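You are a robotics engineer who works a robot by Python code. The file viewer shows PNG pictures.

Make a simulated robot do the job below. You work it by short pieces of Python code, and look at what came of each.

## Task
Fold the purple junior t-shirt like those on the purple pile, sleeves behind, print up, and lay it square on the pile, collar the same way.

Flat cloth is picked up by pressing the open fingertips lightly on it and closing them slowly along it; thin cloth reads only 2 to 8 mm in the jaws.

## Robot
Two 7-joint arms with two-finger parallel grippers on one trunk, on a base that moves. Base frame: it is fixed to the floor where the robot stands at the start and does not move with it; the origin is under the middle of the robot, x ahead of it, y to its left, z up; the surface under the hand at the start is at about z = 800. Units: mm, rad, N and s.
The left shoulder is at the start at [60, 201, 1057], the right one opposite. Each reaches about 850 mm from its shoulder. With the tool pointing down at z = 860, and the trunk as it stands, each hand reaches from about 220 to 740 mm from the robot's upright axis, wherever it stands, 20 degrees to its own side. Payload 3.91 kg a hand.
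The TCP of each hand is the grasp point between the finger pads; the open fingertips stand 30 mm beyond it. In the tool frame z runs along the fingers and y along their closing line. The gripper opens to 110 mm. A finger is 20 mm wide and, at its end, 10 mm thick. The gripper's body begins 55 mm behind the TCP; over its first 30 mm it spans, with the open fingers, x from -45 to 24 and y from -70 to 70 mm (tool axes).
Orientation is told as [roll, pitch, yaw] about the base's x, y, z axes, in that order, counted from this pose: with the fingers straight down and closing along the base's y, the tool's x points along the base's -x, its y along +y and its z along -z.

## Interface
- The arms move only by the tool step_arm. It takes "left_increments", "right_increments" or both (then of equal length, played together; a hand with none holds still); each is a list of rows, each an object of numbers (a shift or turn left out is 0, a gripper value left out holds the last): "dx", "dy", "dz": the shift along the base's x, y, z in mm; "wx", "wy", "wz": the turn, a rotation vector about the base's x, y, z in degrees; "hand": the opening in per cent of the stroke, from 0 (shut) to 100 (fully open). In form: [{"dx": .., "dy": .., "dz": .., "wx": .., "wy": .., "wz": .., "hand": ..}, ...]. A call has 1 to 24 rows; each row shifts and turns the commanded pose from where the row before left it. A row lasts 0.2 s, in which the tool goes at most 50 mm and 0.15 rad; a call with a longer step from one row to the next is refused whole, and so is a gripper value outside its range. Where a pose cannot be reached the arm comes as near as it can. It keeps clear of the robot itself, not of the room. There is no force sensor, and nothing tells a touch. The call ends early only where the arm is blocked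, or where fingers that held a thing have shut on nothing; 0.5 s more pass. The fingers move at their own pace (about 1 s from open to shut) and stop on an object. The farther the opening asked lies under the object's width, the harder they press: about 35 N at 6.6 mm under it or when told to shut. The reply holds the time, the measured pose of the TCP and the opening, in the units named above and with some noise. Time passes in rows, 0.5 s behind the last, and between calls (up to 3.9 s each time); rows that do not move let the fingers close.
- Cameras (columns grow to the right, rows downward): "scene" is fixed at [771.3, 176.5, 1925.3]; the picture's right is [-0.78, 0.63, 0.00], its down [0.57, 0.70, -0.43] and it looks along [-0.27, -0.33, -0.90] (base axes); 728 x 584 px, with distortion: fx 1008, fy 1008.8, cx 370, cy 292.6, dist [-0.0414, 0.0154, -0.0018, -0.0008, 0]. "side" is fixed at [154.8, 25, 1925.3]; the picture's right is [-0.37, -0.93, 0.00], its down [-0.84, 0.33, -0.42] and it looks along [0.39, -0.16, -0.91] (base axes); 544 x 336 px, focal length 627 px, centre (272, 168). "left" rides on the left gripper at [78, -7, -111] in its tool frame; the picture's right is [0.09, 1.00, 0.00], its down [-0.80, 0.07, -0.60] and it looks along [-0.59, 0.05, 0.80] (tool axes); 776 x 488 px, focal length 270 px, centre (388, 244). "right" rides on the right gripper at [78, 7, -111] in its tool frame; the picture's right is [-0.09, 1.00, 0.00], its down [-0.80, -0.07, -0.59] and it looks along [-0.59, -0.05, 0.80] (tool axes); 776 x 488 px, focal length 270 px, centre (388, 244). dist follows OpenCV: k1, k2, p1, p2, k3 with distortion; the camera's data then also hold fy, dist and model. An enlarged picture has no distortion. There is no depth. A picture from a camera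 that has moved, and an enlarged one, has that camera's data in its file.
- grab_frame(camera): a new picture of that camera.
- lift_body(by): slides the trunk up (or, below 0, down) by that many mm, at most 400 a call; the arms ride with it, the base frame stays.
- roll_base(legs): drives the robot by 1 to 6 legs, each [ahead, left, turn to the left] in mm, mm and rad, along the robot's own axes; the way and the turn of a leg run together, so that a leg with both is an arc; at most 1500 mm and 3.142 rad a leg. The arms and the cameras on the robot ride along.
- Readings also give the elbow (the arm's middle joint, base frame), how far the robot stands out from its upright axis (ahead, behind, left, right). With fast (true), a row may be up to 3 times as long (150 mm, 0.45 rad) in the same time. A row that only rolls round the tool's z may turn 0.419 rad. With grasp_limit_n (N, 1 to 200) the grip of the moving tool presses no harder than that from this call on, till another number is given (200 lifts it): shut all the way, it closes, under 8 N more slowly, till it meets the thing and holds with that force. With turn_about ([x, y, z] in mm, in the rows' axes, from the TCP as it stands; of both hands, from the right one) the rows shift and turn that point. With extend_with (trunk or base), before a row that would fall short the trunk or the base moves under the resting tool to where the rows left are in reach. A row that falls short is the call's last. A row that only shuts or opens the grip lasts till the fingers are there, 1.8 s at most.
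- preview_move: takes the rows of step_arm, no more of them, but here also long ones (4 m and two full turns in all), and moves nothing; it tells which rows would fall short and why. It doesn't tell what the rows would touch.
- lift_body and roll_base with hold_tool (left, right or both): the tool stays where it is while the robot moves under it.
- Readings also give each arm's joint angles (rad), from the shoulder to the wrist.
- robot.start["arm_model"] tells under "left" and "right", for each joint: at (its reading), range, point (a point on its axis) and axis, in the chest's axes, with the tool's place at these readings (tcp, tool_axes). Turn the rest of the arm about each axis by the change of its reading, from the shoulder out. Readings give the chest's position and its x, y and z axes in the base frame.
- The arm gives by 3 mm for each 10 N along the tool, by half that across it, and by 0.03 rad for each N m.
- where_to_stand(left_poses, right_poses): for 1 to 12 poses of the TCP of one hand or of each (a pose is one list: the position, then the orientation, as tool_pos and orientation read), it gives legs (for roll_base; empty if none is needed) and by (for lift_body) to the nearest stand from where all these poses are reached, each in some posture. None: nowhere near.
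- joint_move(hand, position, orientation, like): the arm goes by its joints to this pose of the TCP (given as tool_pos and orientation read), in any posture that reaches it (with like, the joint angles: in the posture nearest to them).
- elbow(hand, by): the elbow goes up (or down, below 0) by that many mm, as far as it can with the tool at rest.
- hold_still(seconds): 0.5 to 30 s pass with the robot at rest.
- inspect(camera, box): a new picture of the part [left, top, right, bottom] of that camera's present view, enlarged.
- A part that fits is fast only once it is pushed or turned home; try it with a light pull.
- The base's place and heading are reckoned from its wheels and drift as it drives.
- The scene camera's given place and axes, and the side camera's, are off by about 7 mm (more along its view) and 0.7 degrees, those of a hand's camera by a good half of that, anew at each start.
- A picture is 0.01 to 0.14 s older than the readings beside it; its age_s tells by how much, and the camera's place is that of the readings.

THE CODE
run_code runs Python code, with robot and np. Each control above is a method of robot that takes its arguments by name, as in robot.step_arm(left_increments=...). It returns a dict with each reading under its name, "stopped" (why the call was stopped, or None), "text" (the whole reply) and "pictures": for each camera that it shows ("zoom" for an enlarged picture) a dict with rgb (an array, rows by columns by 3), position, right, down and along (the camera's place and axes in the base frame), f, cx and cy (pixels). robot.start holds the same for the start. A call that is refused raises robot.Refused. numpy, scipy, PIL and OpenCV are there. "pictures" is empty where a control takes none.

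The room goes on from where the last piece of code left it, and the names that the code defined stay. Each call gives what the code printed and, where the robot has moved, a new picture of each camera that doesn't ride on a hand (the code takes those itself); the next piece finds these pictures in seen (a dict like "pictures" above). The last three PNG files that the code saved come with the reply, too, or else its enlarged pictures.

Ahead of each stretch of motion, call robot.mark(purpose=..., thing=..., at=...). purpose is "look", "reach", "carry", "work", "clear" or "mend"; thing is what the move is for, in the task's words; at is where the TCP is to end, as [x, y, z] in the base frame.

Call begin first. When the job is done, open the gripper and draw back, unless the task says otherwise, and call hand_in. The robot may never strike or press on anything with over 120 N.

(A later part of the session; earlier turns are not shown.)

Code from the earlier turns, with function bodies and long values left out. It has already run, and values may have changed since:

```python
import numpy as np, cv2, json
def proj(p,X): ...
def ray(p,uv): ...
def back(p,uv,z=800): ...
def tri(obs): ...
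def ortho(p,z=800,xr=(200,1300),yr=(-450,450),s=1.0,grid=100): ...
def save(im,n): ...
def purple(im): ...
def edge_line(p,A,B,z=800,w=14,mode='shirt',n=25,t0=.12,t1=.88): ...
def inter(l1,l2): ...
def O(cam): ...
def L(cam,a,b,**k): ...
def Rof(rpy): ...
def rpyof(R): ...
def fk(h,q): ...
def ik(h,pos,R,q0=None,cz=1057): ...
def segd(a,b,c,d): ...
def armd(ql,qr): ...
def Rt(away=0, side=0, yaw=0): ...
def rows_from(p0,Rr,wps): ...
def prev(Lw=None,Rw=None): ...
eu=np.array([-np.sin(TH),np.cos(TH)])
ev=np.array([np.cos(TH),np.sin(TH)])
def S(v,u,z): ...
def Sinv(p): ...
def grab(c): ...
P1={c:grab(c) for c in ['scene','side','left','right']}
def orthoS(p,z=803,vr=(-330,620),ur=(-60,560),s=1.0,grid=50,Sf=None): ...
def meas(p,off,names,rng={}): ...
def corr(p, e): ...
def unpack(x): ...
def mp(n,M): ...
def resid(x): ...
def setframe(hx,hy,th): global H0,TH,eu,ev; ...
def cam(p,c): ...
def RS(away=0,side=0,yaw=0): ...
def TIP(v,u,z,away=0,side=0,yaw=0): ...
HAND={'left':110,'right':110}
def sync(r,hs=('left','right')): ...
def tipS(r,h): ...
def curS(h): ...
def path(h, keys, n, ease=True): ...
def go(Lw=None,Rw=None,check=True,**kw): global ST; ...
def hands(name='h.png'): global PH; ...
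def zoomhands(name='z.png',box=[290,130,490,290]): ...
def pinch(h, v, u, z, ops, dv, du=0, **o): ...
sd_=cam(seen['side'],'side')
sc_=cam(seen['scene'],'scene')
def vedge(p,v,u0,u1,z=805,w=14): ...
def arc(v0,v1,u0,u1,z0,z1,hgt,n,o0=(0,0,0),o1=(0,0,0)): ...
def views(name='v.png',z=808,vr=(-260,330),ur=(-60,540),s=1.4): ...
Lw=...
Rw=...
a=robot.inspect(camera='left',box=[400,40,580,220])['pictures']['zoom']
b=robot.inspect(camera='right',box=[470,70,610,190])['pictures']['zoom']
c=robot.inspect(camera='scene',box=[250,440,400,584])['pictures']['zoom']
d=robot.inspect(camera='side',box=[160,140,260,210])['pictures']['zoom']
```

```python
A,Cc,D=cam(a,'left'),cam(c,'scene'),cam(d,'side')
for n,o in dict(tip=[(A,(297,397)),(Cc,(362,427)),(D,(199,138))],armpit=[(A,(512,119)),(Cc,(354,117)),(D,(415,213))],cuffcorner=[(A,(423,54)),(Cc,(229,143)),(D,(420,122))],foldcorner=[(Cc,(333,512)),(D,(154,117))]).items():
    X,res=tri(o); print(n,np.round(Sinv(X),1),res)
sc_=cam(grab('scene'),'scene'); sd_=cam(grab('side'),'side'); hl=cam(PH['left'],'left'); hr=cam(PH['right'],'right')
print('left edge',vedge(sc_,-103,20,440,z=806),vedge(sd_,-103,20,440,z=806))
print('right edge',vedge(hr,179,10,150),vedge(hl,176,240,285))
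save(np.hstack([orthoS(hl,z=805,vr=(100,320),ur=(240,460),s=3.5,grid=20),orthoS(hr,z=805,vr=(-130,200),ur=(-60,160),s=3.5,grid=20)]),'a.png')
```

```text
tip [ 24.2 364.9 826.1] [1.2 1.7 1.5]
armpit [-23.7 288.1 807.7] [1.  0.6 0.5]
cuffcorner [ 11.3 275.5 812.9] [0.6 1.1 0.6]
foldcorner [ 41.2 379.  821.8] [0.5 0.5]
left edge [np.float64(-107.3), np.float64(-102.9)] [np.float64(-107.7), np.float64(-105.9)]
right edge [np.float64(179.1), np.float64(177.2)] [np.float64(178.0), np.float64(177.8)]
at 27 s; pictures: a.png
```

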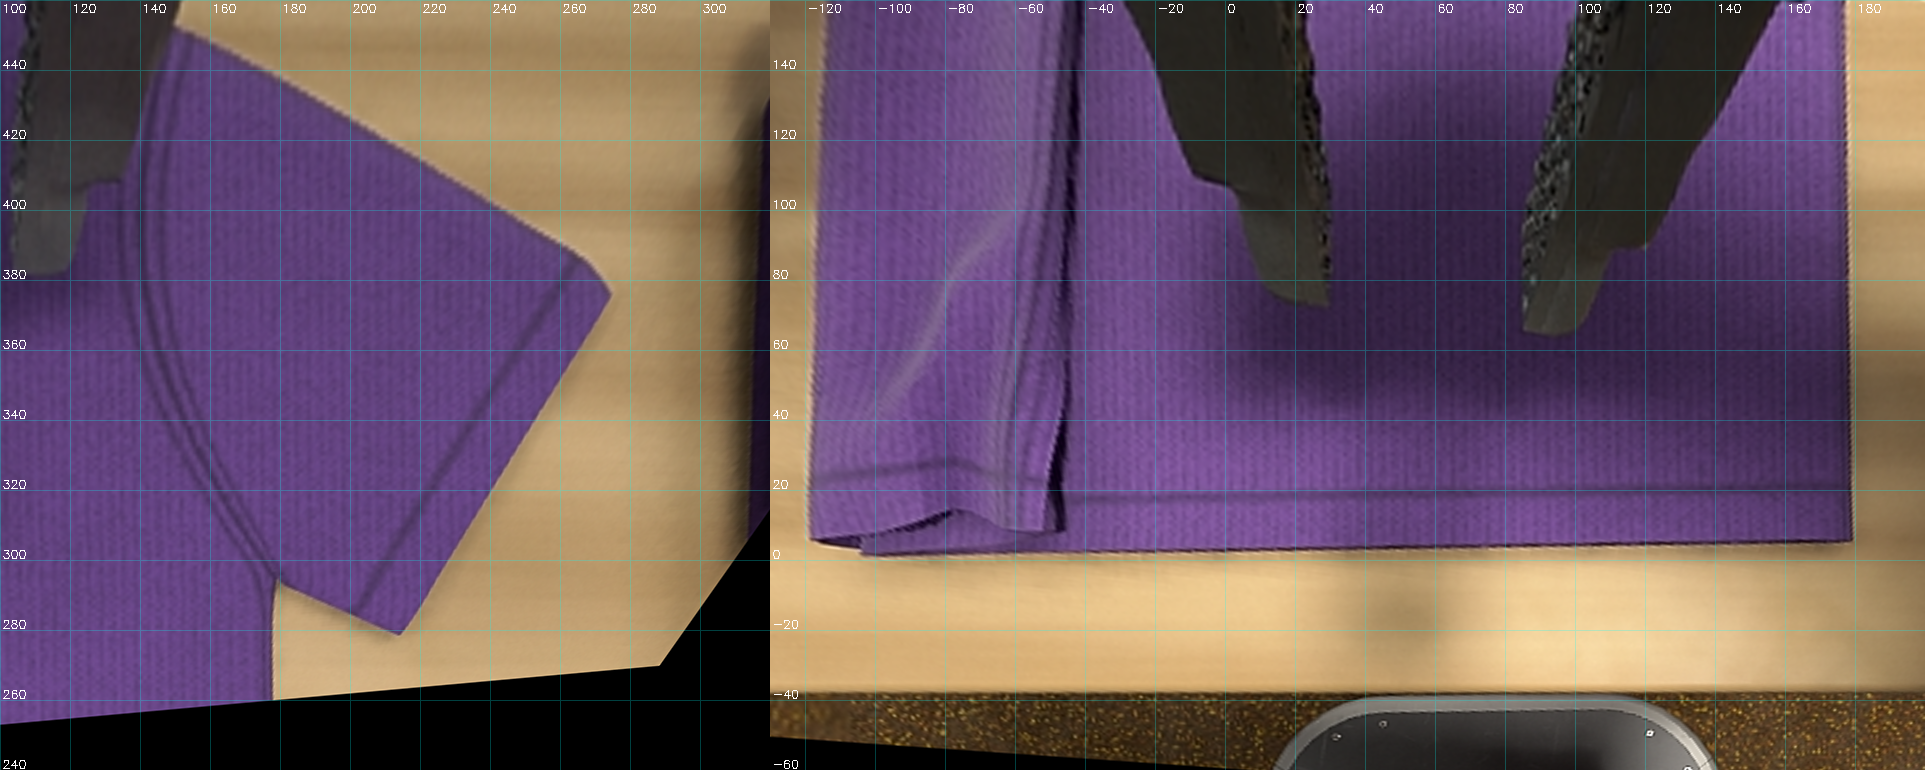

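```python
robot.mark(purpose='mend',thing='turned-back cuff of the left sleeve',at=TIP(85,374,813,5,0)[0].tolist())
Lk=[(55,345,878,6,7),(10,346,862,5,4),(-20,349,838,5,1),(-27,351,819,5,0),(-20,353,812.5,5,0),(-6,356,812,5,0),(10,359,812,5,0),(26,362,812,5,0),(42,365,812,5,0),(58,368,812,5,0),(74,371,812,5,0),(90,373,813,5,0),(103,370,822,5,0),(112,355,845,5,0),(115,328,872,4,0),(114,300,890,3,0)]
Lw=[(*TIP(*k),None) for k in Lk]; Lw[1]=(*Lw[1][:2],30)
Rw=path('right',[(.5,*TIP(225,75,915,0,5)),(1,*TIP(305,190,925,0,0),30)],len(Lw))
r=go(Lw,Rw)
hands(); views();
```

```text
t 31.0 stopped None {"left joints allow a turn about the tool's z of": [3.84, -2.618], "right joints allow a turn about the tool's z of": [3.84, -3.491]} | l tip [113.4 298.8 890.2] cmd [114. 300. 890.] open 29.6 | r tip [304.4 187.8 925.6] cmd [305. 190. 925.] open 31.6
at 31 s; pictures: scene, side, h.png, v.png
```

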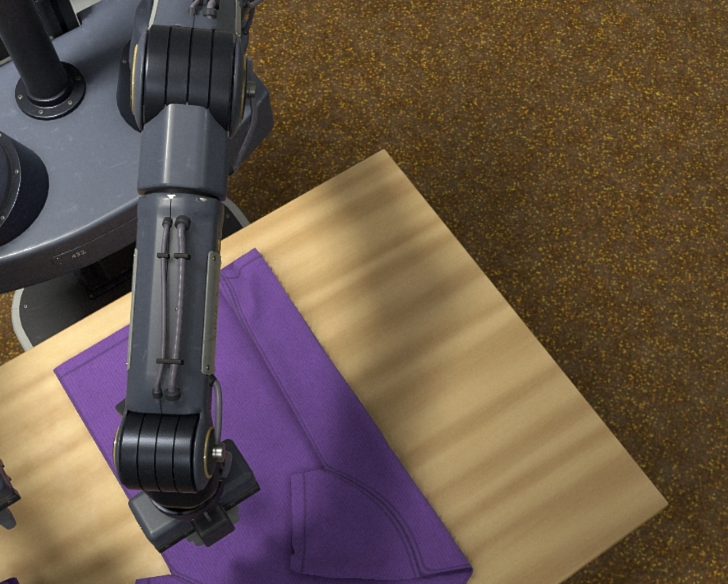

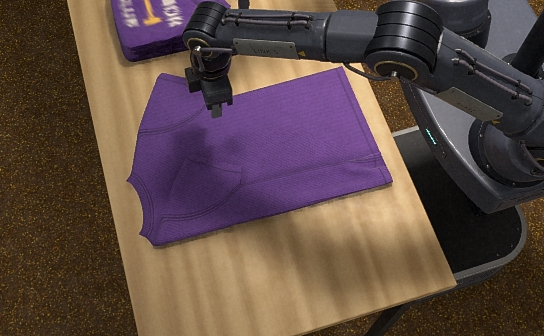

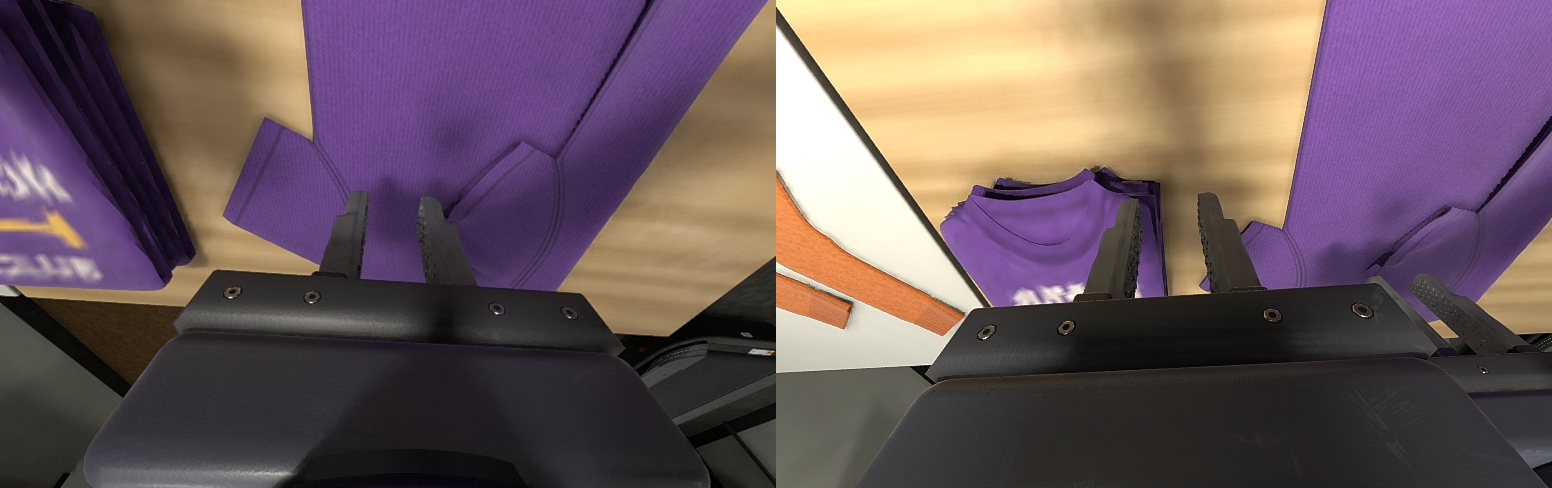

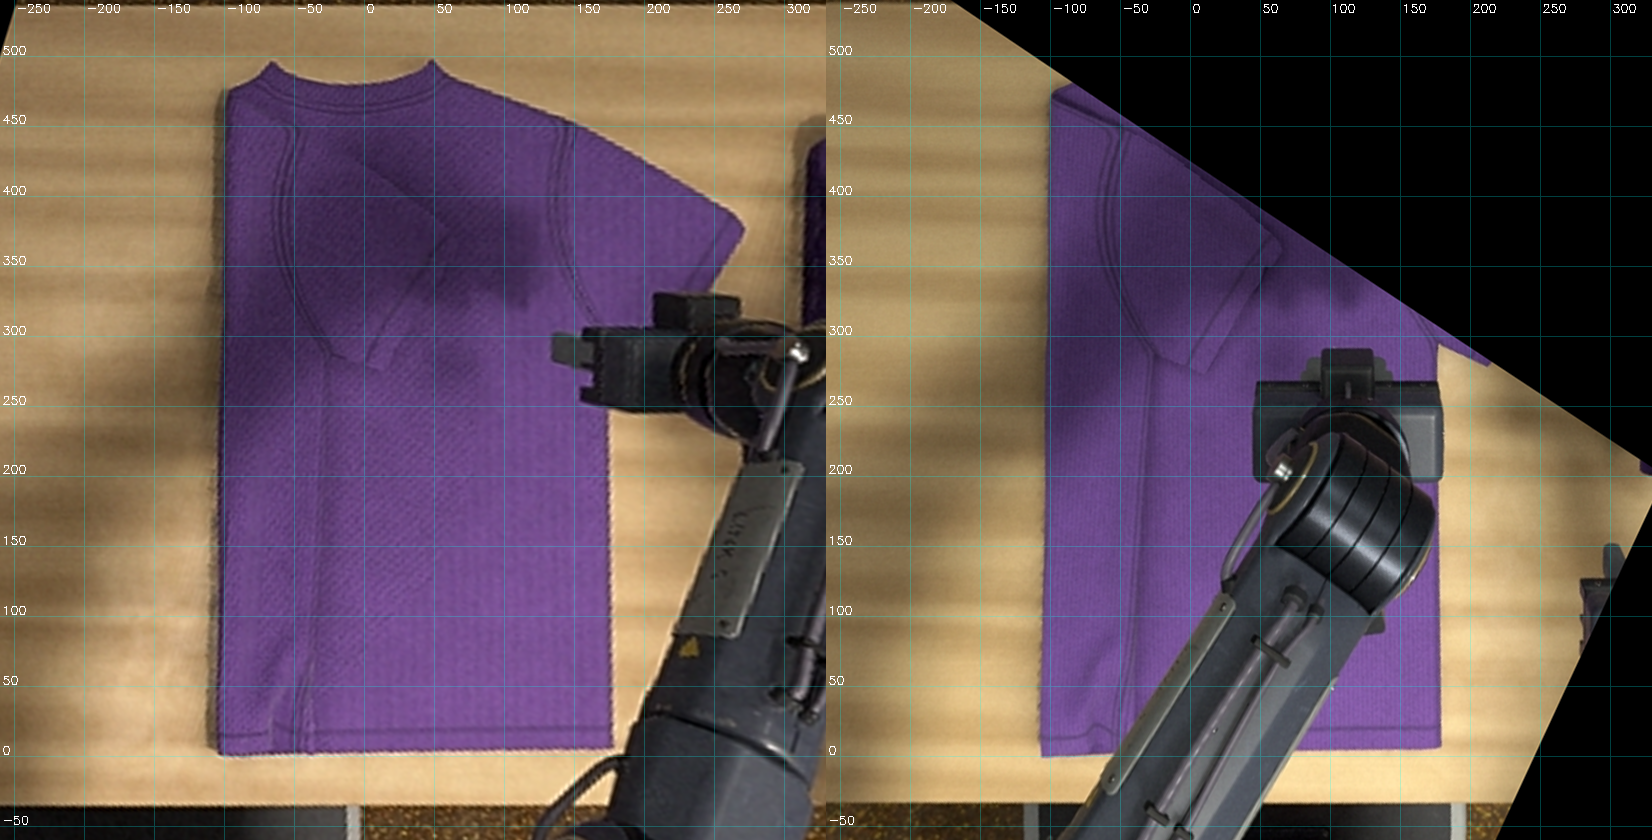

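```python
PILE=[cam(robot.inspect(camera='right',box=[155,150,400,310])['pictures']['zoom'],'right'),cam(robot.inspect(camera='left',box=[0,0,260,300])['pictures']['zoom'],'left')]
save(np.hstack([PILE[0]['rgb'],PILE[1]['rgb']]),'p.png')
Lw=path('left',[(.55,*TIP(135,110,885)),(1,*TIP(159,27,822),30)],11)
Rw=path('right',[(.6,*TIP(262,325,900)),(1,*TIP(248,368,822))],11)
robot.mark(purpose='reach',thing='right sleeve and right hem corner of the t-shirt',at=Rw[-1][0].tolist())
r=go(Lw,Rw)
hands()
save(np.hstack([orthoS(cam(PH['left'],'left'),z=805,vr=(70,250),ur=(-80,100),s=4,grid=20),orthoS(cam(PH['right'],'right'),z=805,vr=(150,330),ur=(260,440),s=4,grid=20)]),'a.png')
```

```text
t 33.7 stopped None {"left joints allow a turn about the tool's z of": [4.887, -2.618], "right joints allow a turn about the tool's z of": [3.142, -3.316]} | l tip [158.3  26.1 822.7] cmd [159.  27. 822.] open 29.6 | r tip [246.5 366.5 822.6] cmd [248. 368. 822.] open 31.6
at 34 s; pictures: scene, side, p.png, h.png, a.png
```

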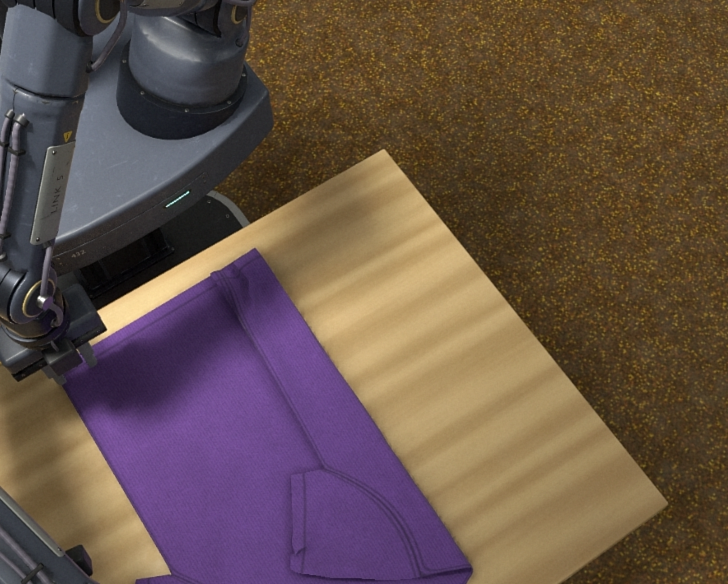

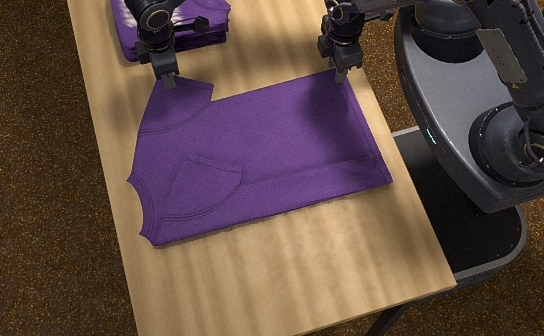

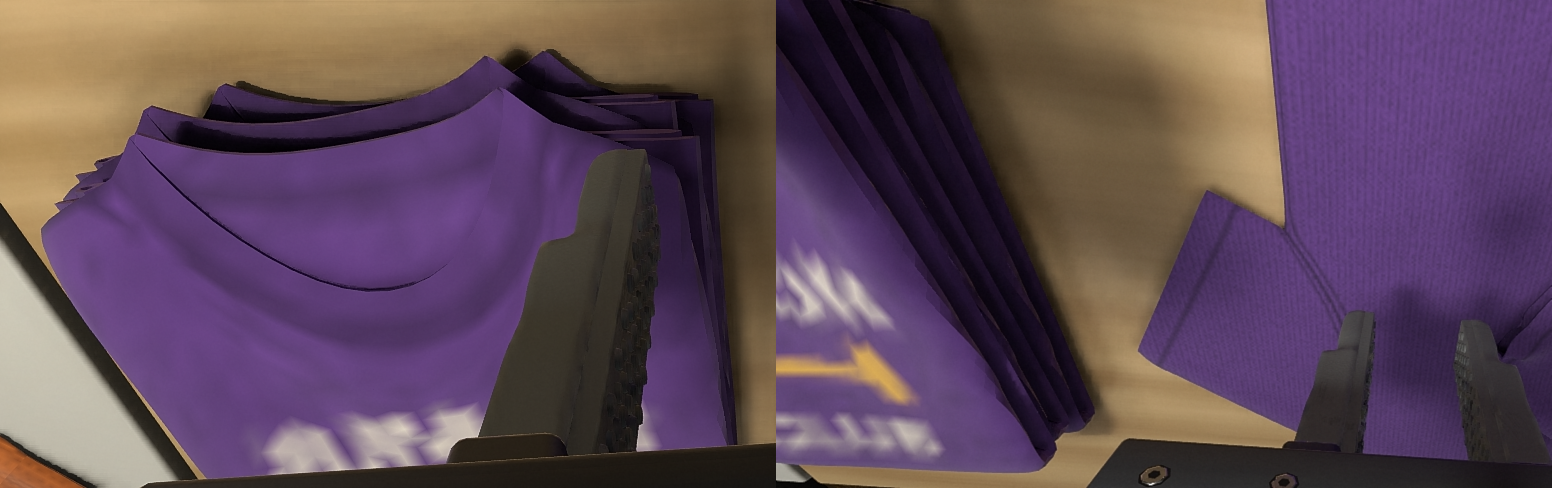

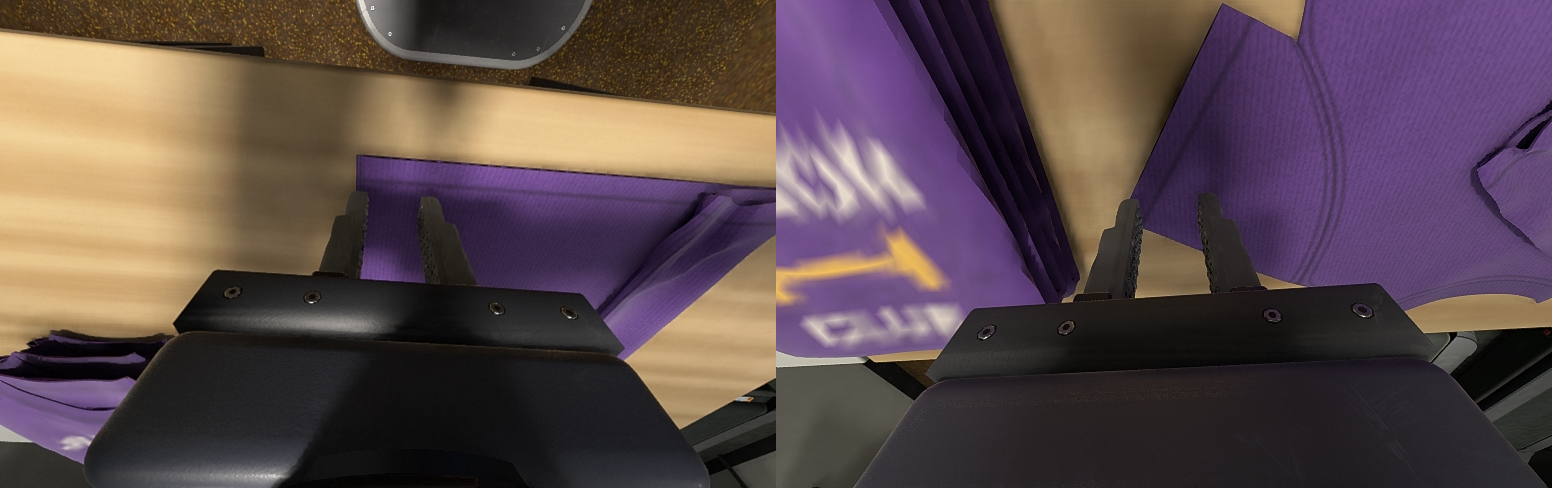

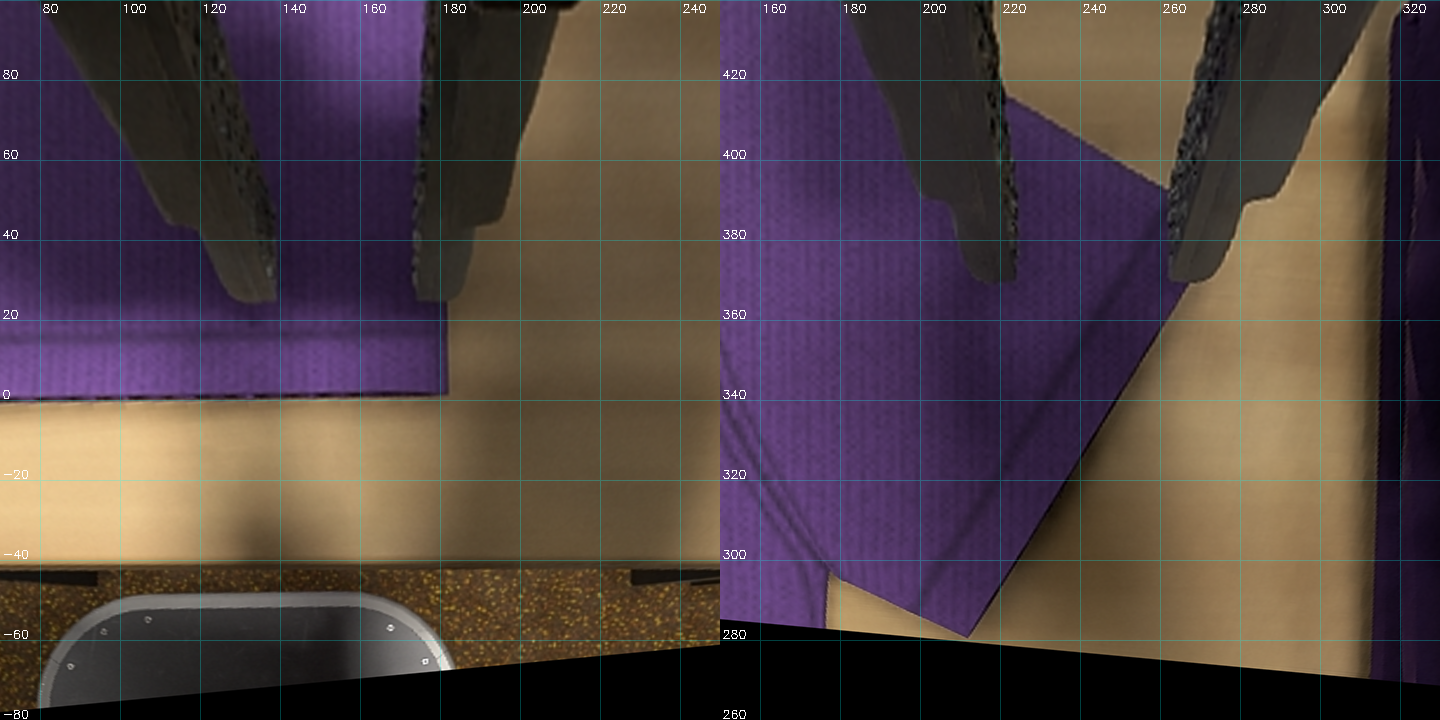

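```python
def pinch(h,v,u,z,ops,dv,du=0,tend=4,**o):
    w0=HAND[h]; out=[]; cur=w0
    for op in ops:
        prev_=cur; cur=op if op is not None else cur
        f=(w0-0.5*(max(cur,tend)+max(prev_,tend)))/(w0-tend)
        out.append((*TIP(v+dv*f,u+du*f,z,**o),op))
    return out
robot.mark(purpose='work',thing='pinch the right sleeve and right hem corner',at=TIP(235,371,799.5)[0].tolist())
ops=[26,22,18,14,0,None,None,None]
Lw=[(*TIP(162,26,815),None),(*TIP(164,25,807),None),(*TIP(164,25,801.5),None),(*TIP(164,25,799.5),None),(*TIP(164,25,799.5),None)]+pinch('left',164,25,799.5,ops,-13)
Rw=[(*TIP(249,370,815),None),(*TIP(249,371,807),None),(*TIP(249,371,801.5),None),(*TIP(249,371,799.5),None),(*TIP(249,371,799.5),None)]+pinch('right',249,371,799.5,ops,-14)
r=go(Lw,Rw,check=False,grasp_limit_n=20)
zoomhands(); views();
```

```text
t 36.6 stopped None {"left joints allow a turn about the tool's z of": [4.887, -2.793], "right joints allow a turn about the tool's z of": [3.142, -3.316]} | l tip [152.5  24.4 802.6] cmd [151.   25.  799.5] open 4.8 | r tip [235.1 369.7 802.5] cmd [235.  371.  799.5] open 2.0
at 37 s; pictures: scene, side, z.png, v.png
```

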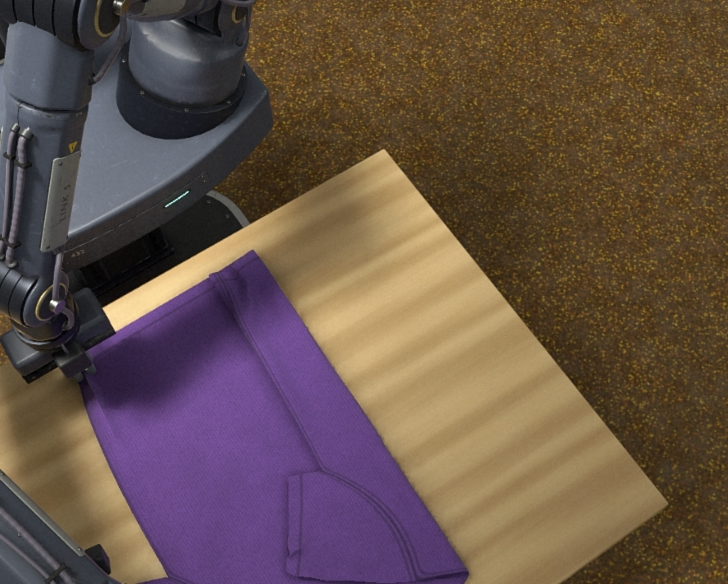

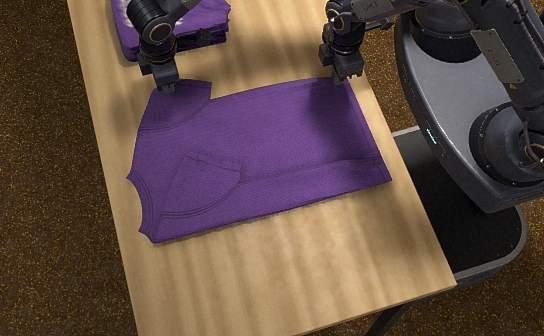

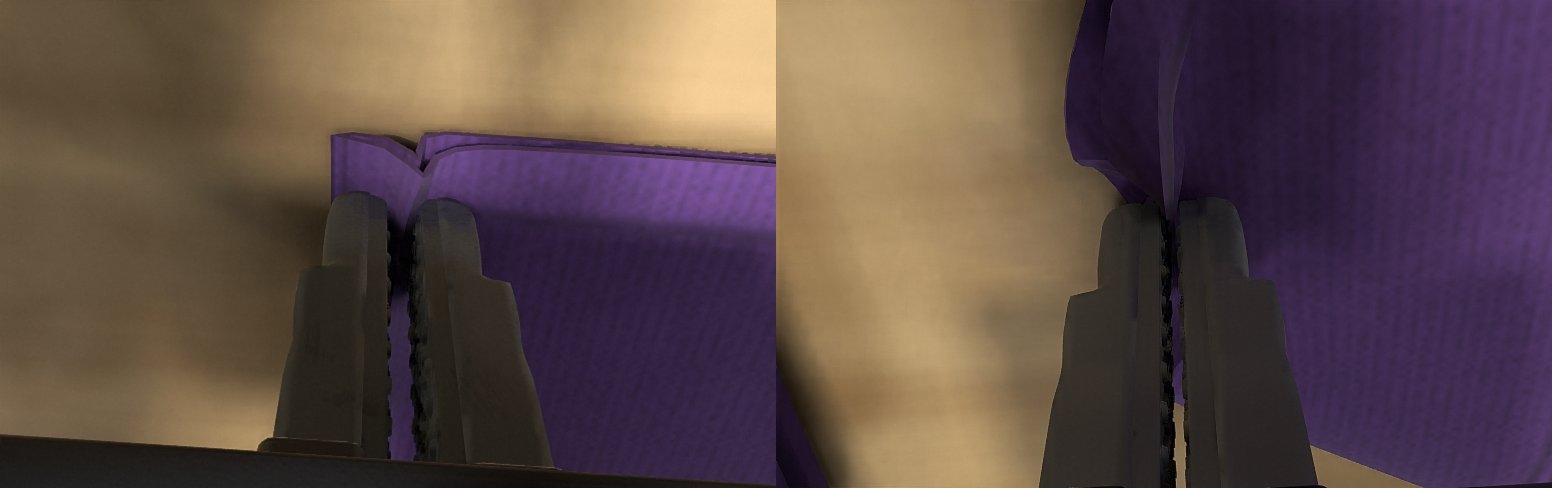

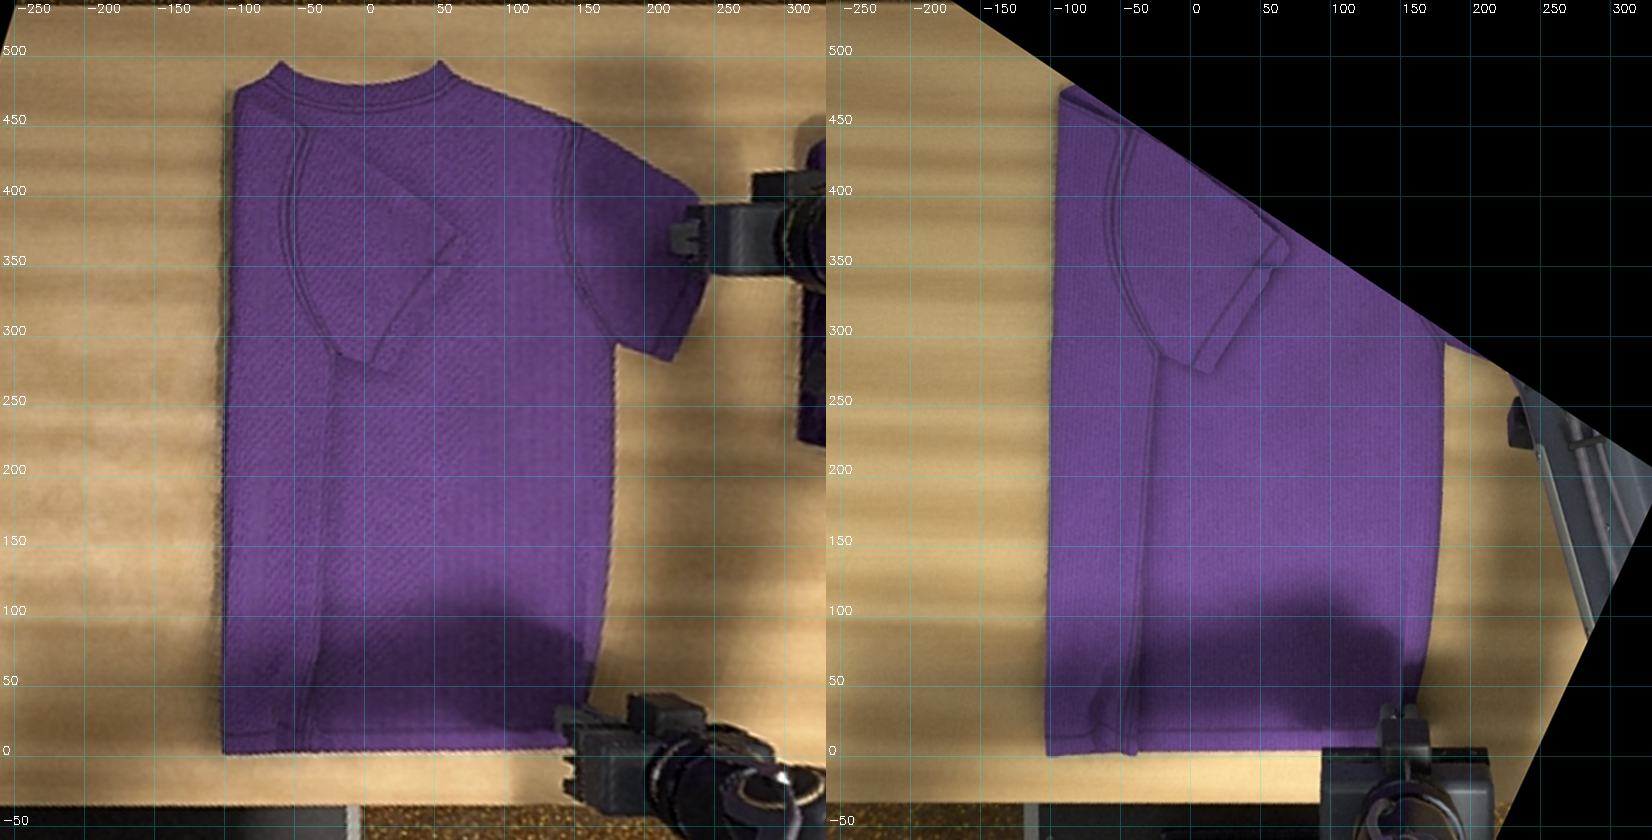

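```python
Rw=arc(235,-25,371,369,802,824,92,18,o1=(8,-8,0)); Lw=arc(151,42,25,24,802,818,36,18,o1=(0,-20,0))
robot.mark(purpose='work',thing='fold the right side and sleeve over the back',at=Rw[-1][0].tolist())
r=go(Lw,Rw)
hands(); zoomhands(); views(vr=(-200,250),s=1.7);
```

```text
t 41.7 stopped None {"left joints allow a turn about the tool's z of": [4.712, -3.665], "right joints allow a turn about the tool's z of": [2.443, -3.84]} | l tip [ 41.2  23.4 818.7] cmd [ 42.  24. 818.] open 4.4 | r tip [-25.4 368.2 823.9] cmd [-25. 369. 824.] open 2.0
at 43 s; pictures: scene, side, h.png, z.png, v.png
```

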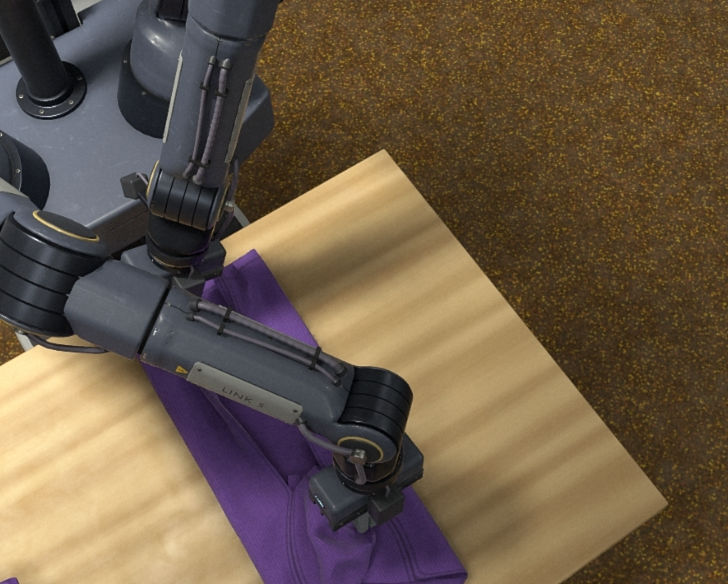

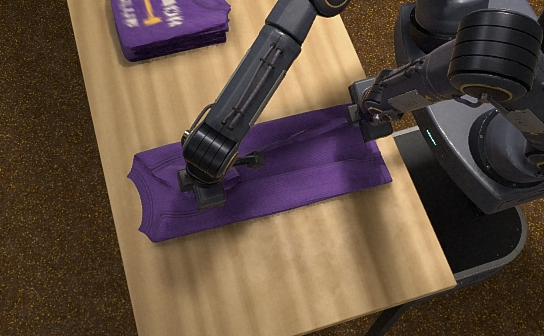

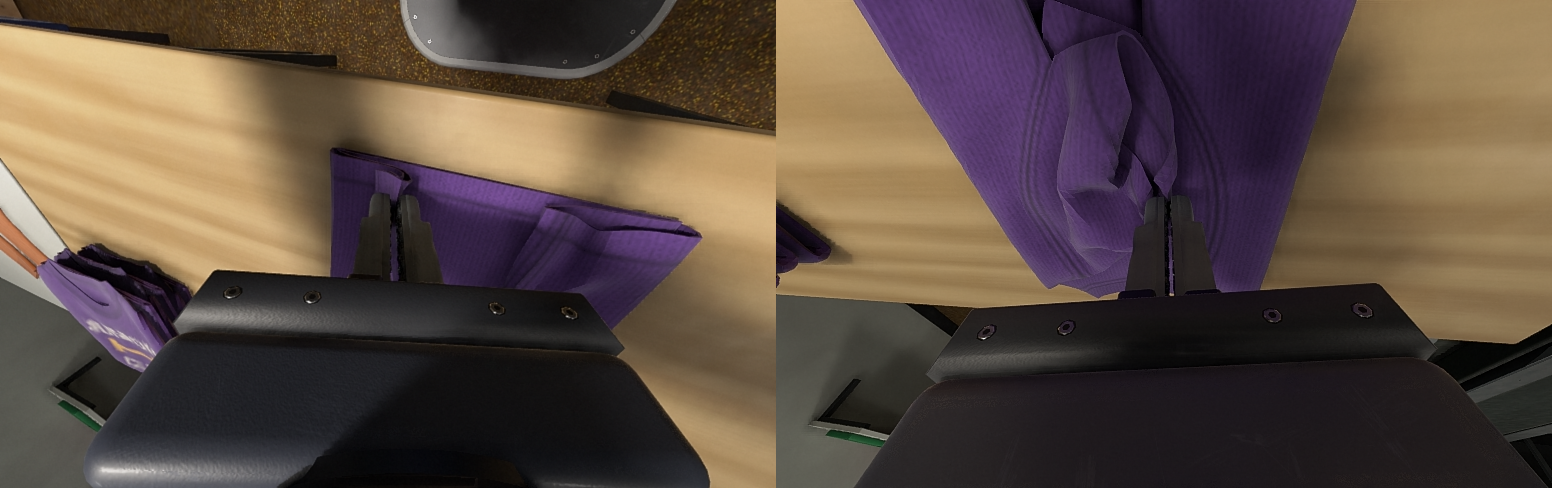

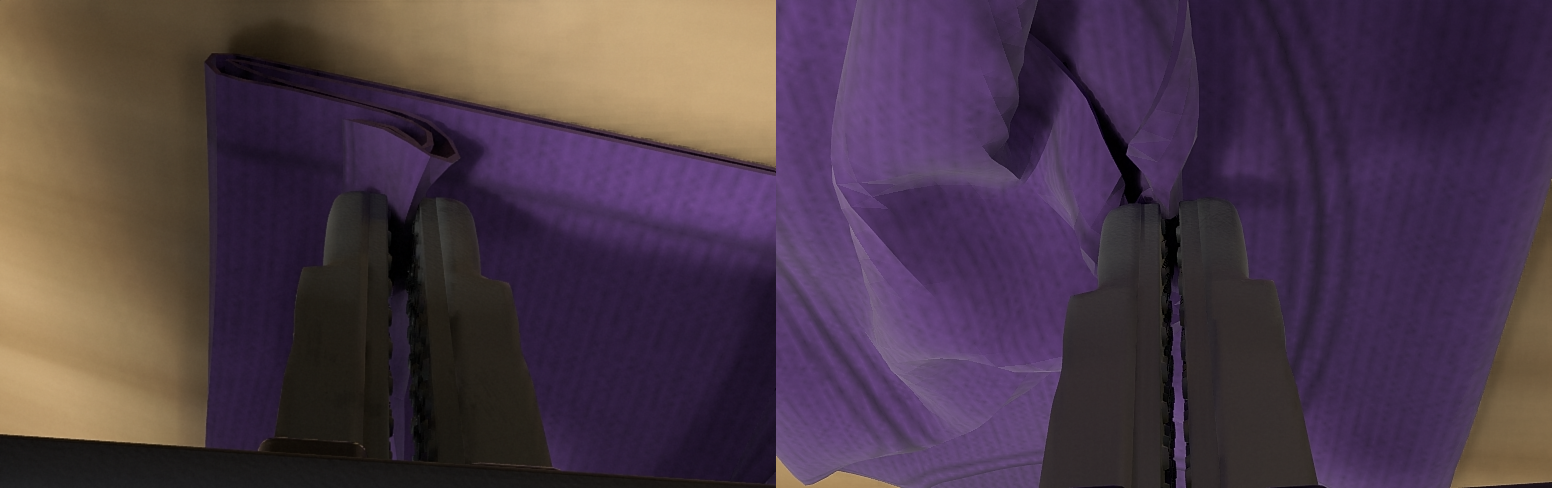

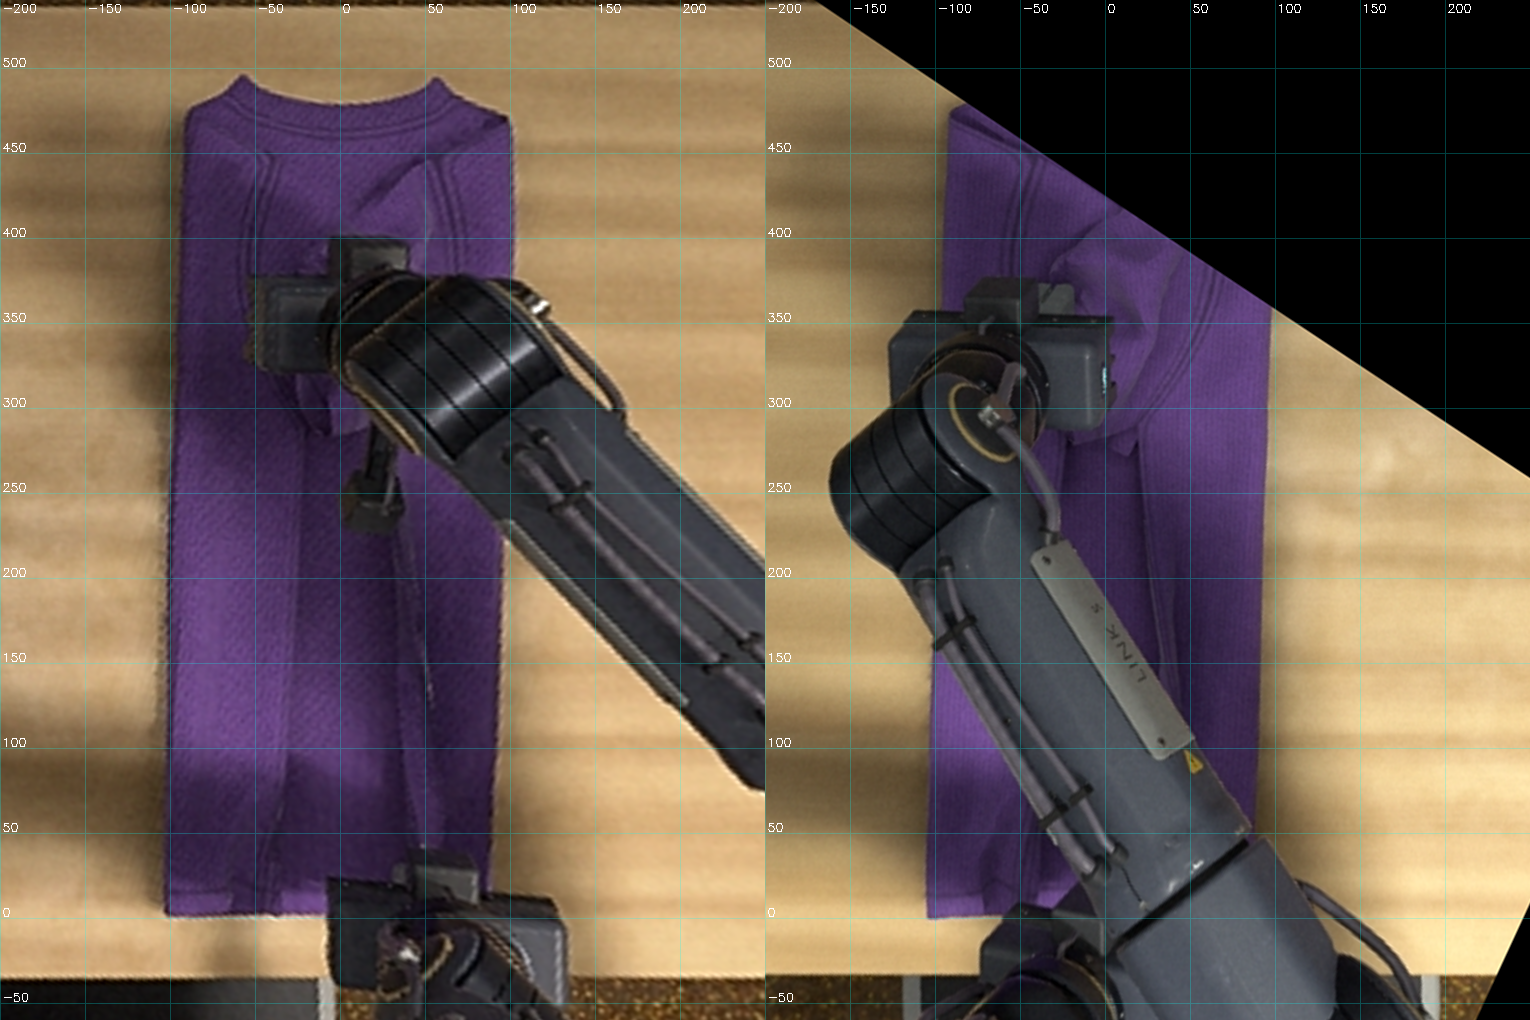

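```python
robot.mark(purpose='clear',thing='right side of the t-shirt',at=TIP(72,352,850,0,5,90)[0].tolist())
Lk=[((45,24,816,0,-17),None),((48,24,814.5,0,-12),None),((48,24,814,0,-8),18),((47,24,813.5,0,-4),None),((43,24,813,0,-1),None),((34,24,812.5,0,0),None),((22,24,812.5,0,0),None),((10,24,812.5,0,0),None),((0,24,813,0,0),None),((-6,26,820,0,0),None),((-14,32,836,0,0),35),((-24,42,850,0,0),55),((-34,52,858,0,0),75),((-40,62,862,0,0),95),((-42,70,862,0,0),110),((-42,74,860,0,0),None),((-42,75,860,0,0),None),((-42,75,860,0,0),None)]
Lw=[(*TIP(*k),o) for k,o in Lk]
Rk=[((-27,369,822,8,-6),None),((-28,369,820,8,-4),None),((-28,369,820,8,-2),18),((-29,369,821,8,0),None),((-32,369,826,8,0),None),((-35,369,838,7,0,6),None),((-32,368,853,6,0,14),26),((-24,366,865,5,1,22),36),((-12,364,873,4,1,30),None),((2,362,877,3,2,38),None),((16,360,878,2,2,46),None),((29,358,877,1,3,54),None),((41,356,874,0,3,62),None),((52,355,870,0,4,70),None),((60,354,865,0,4,77),None),((66,353,860,0,5,83),None),((70,352,855,0,5,88),None),((72,352,850,0,5,90),None)]
Rw=[(*TIP(*k),o) for k,o in Rk]
r=go(Lw,Rw)
hands(); views(vr=(-200,250),s=1.7);
c=robot.inspect(camera='scene',box=[250,420,470,584])['pictures']['zoom']; save(c['rgb'],'b.png')
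```

```text
t 47.3 stopped None {"left joints allow a turn about the tool's z of": [4.538, -3.491], "right joints allow a turn about the tool's z of": [4.363, -2.094]} | l tip [-42.1  74.3 860.3] cmd [-42.  75. 860.] open 110.0 | r tip [ 71.8 350.8 850.2] cmd [ 72. 352. 850.] open 36.0
at 47 s; pictures: scene, side, h.png, v.png, b.png
```

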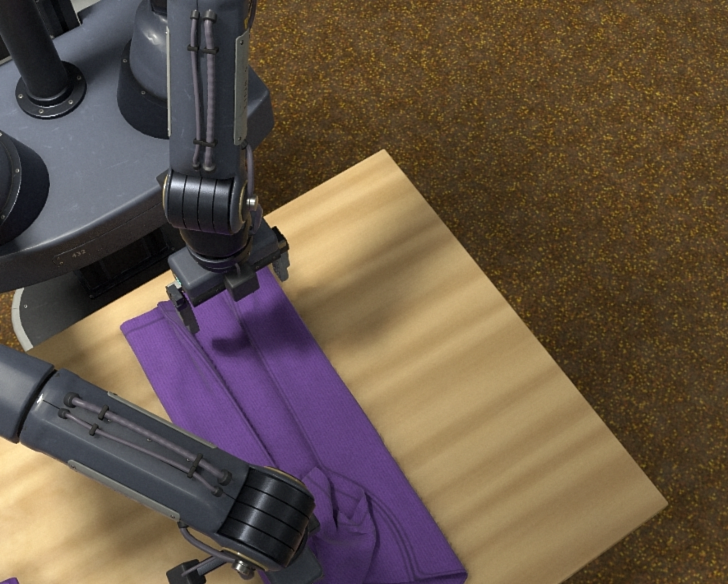

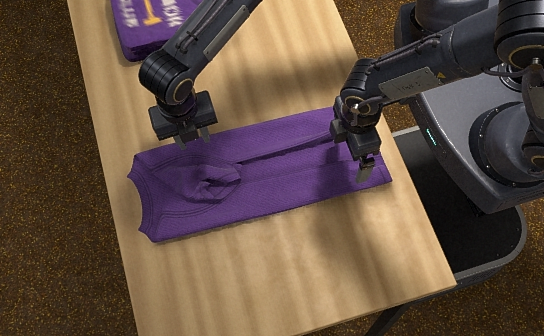

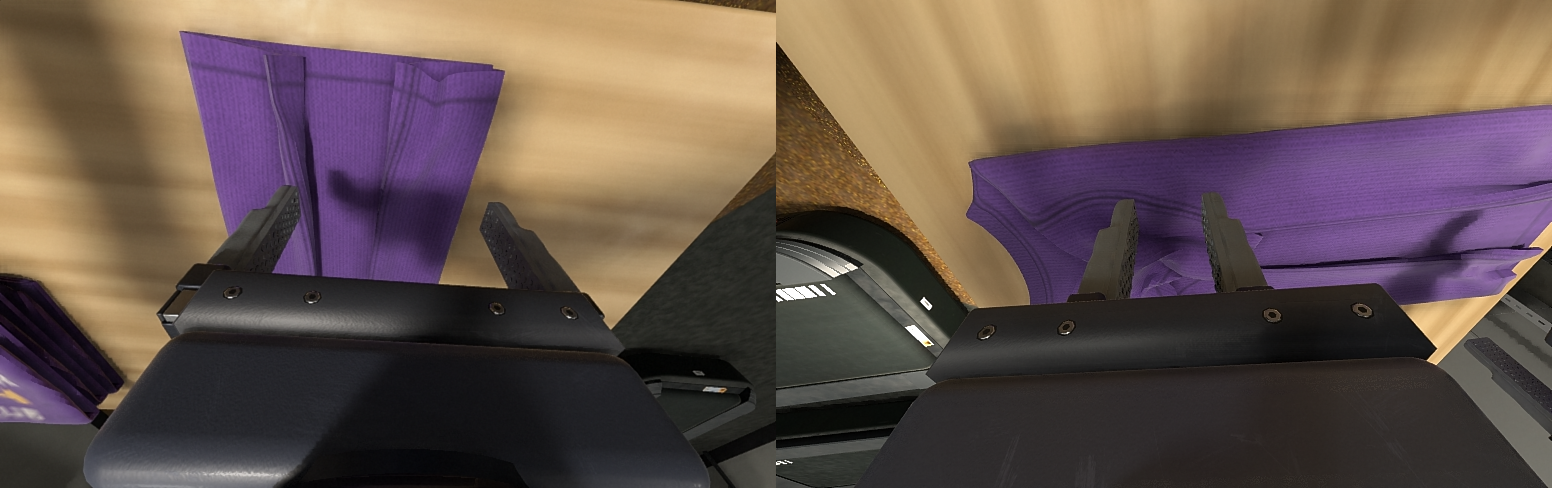

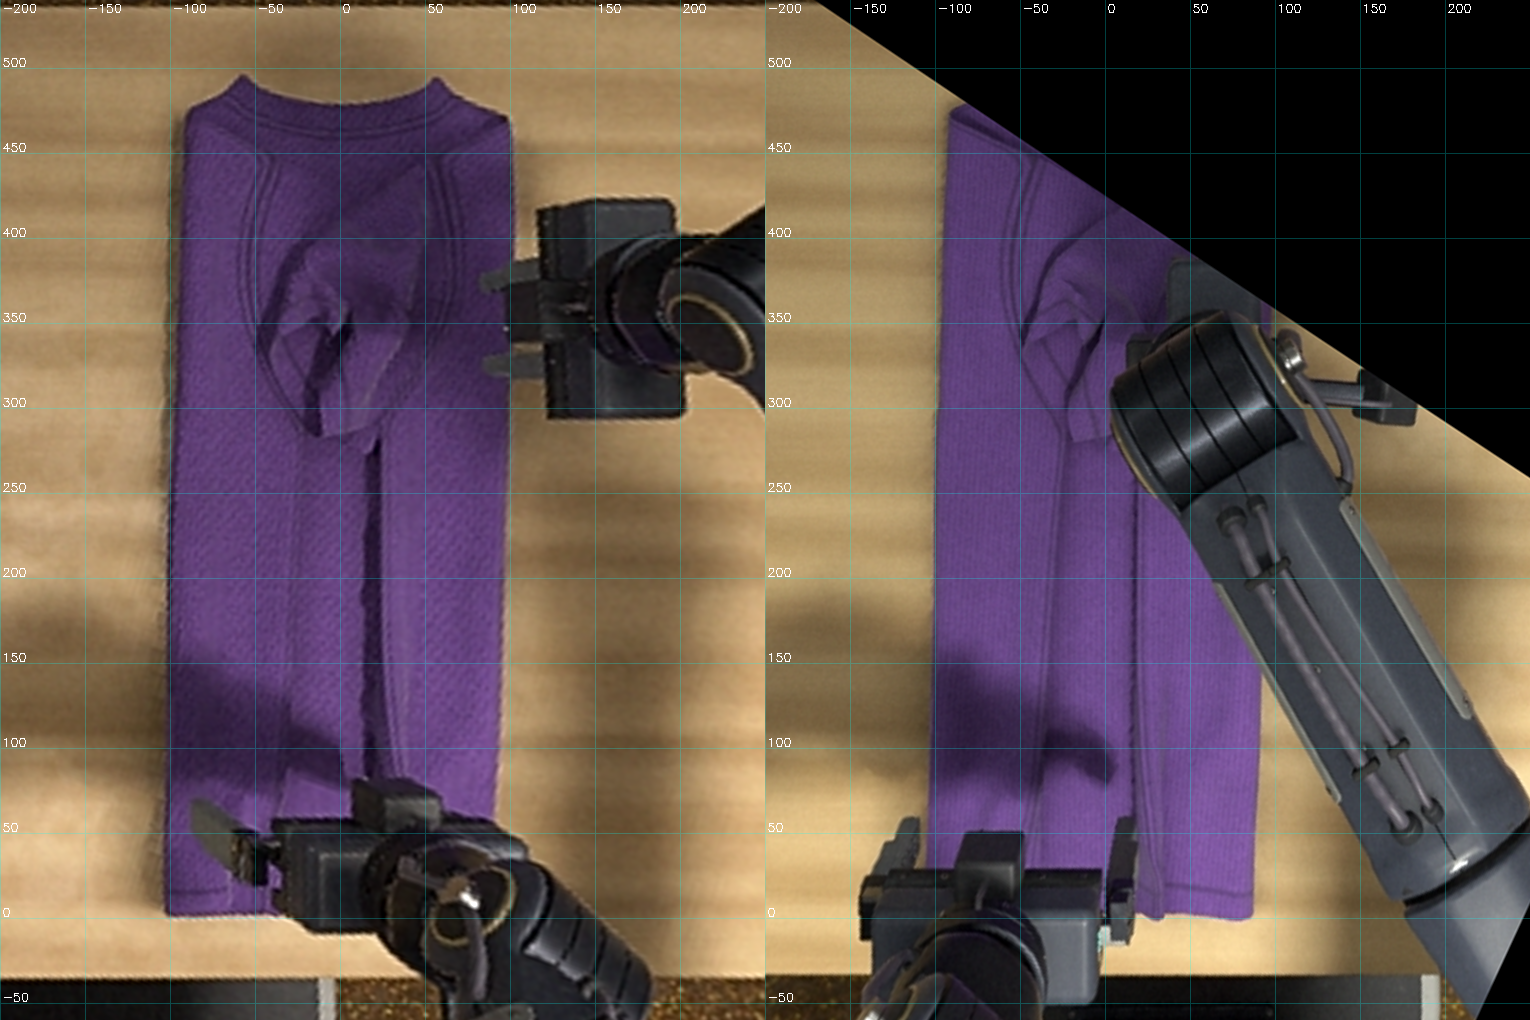

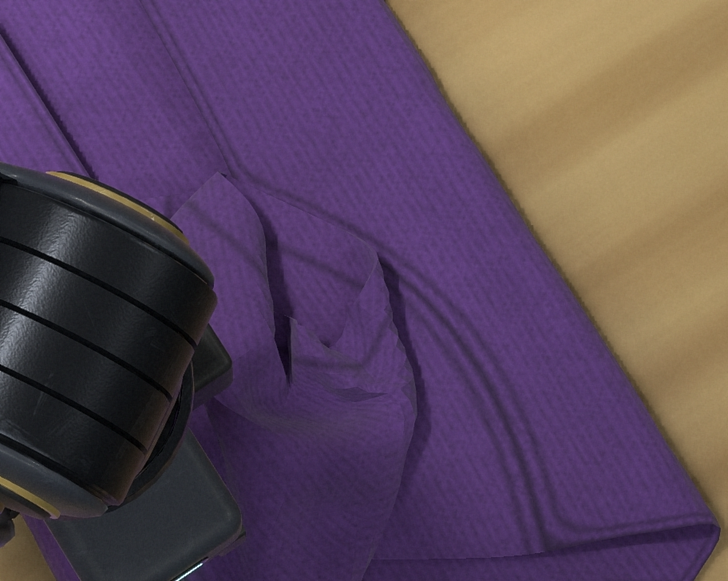

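```python
robot.mark(purpose='mend',thing='bunched cuff of the right sleeve',at=TIP(-80,352,817,0,12,90)[0].tolist())
Rk=[(72,353,838,0,5,90),(69,354,825,0,5,90),(61,354,819,0,6,90),(48,354,818,0,6,90),(33,354,818,0,7,90),(18,354,818,0,8,90),(3,354,818,0,8,90),(-12,354,817.5,0,9,90),(-27,353,817,0,10,90),(-42,353,816.5,0,11,90),(-57,352,816.5,0,12,90),(-72,352,816.5,0,13,90),(-84,352,819,0,14,90),(-88,352,833,0,14,90),(-78,352,853,0,13,90),(-50,352,868,0,11,90),(-10,353,876,0,8,90),(30,354,878,0,5,90),(60,356,878,0,3,90),(75,358,878,0,2,90)]
Rw=[(*TIP(*k),None) for k in Rk]; Rw[0]=(*Rw[0][:2],28)
r=go(None,Rw)
views(vr=(-200,250),s=1.7);
c=robot.inspect(camera='scene',box=[250,420,470,584])['pictures']['zoom']; save(c['rgb'],'b.png')
d=robot.inspect(camera='side',box=[120,130,280,250])['pictures']['zoom']; save(d['rgb'],'c.png')
```

```text
PREVIEW right hand would fall short: row 10, 11, 12, 13 (row 10: joint 4 at its end (1 is at the shoulder); short by 5.0 mm and 0.0 rad; another posture of the arm reaches the last pose; with extend_with the robot looks for a place from which the rows are in reach)
Traceback (most recent call last):
  File "code25", line 5, in <module>
    r=go(None,Rw)
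  File "code13", line 35, in go
    if 'every row is in reach' not in t: print('PREVIEW',t); raise RuntimeError('preview')
                                                             ^^^^^^^^^^^^^^^^^^^^^^^^^^^^^
RuntimeError: preview
at 47 s; pictures: scene, side
```

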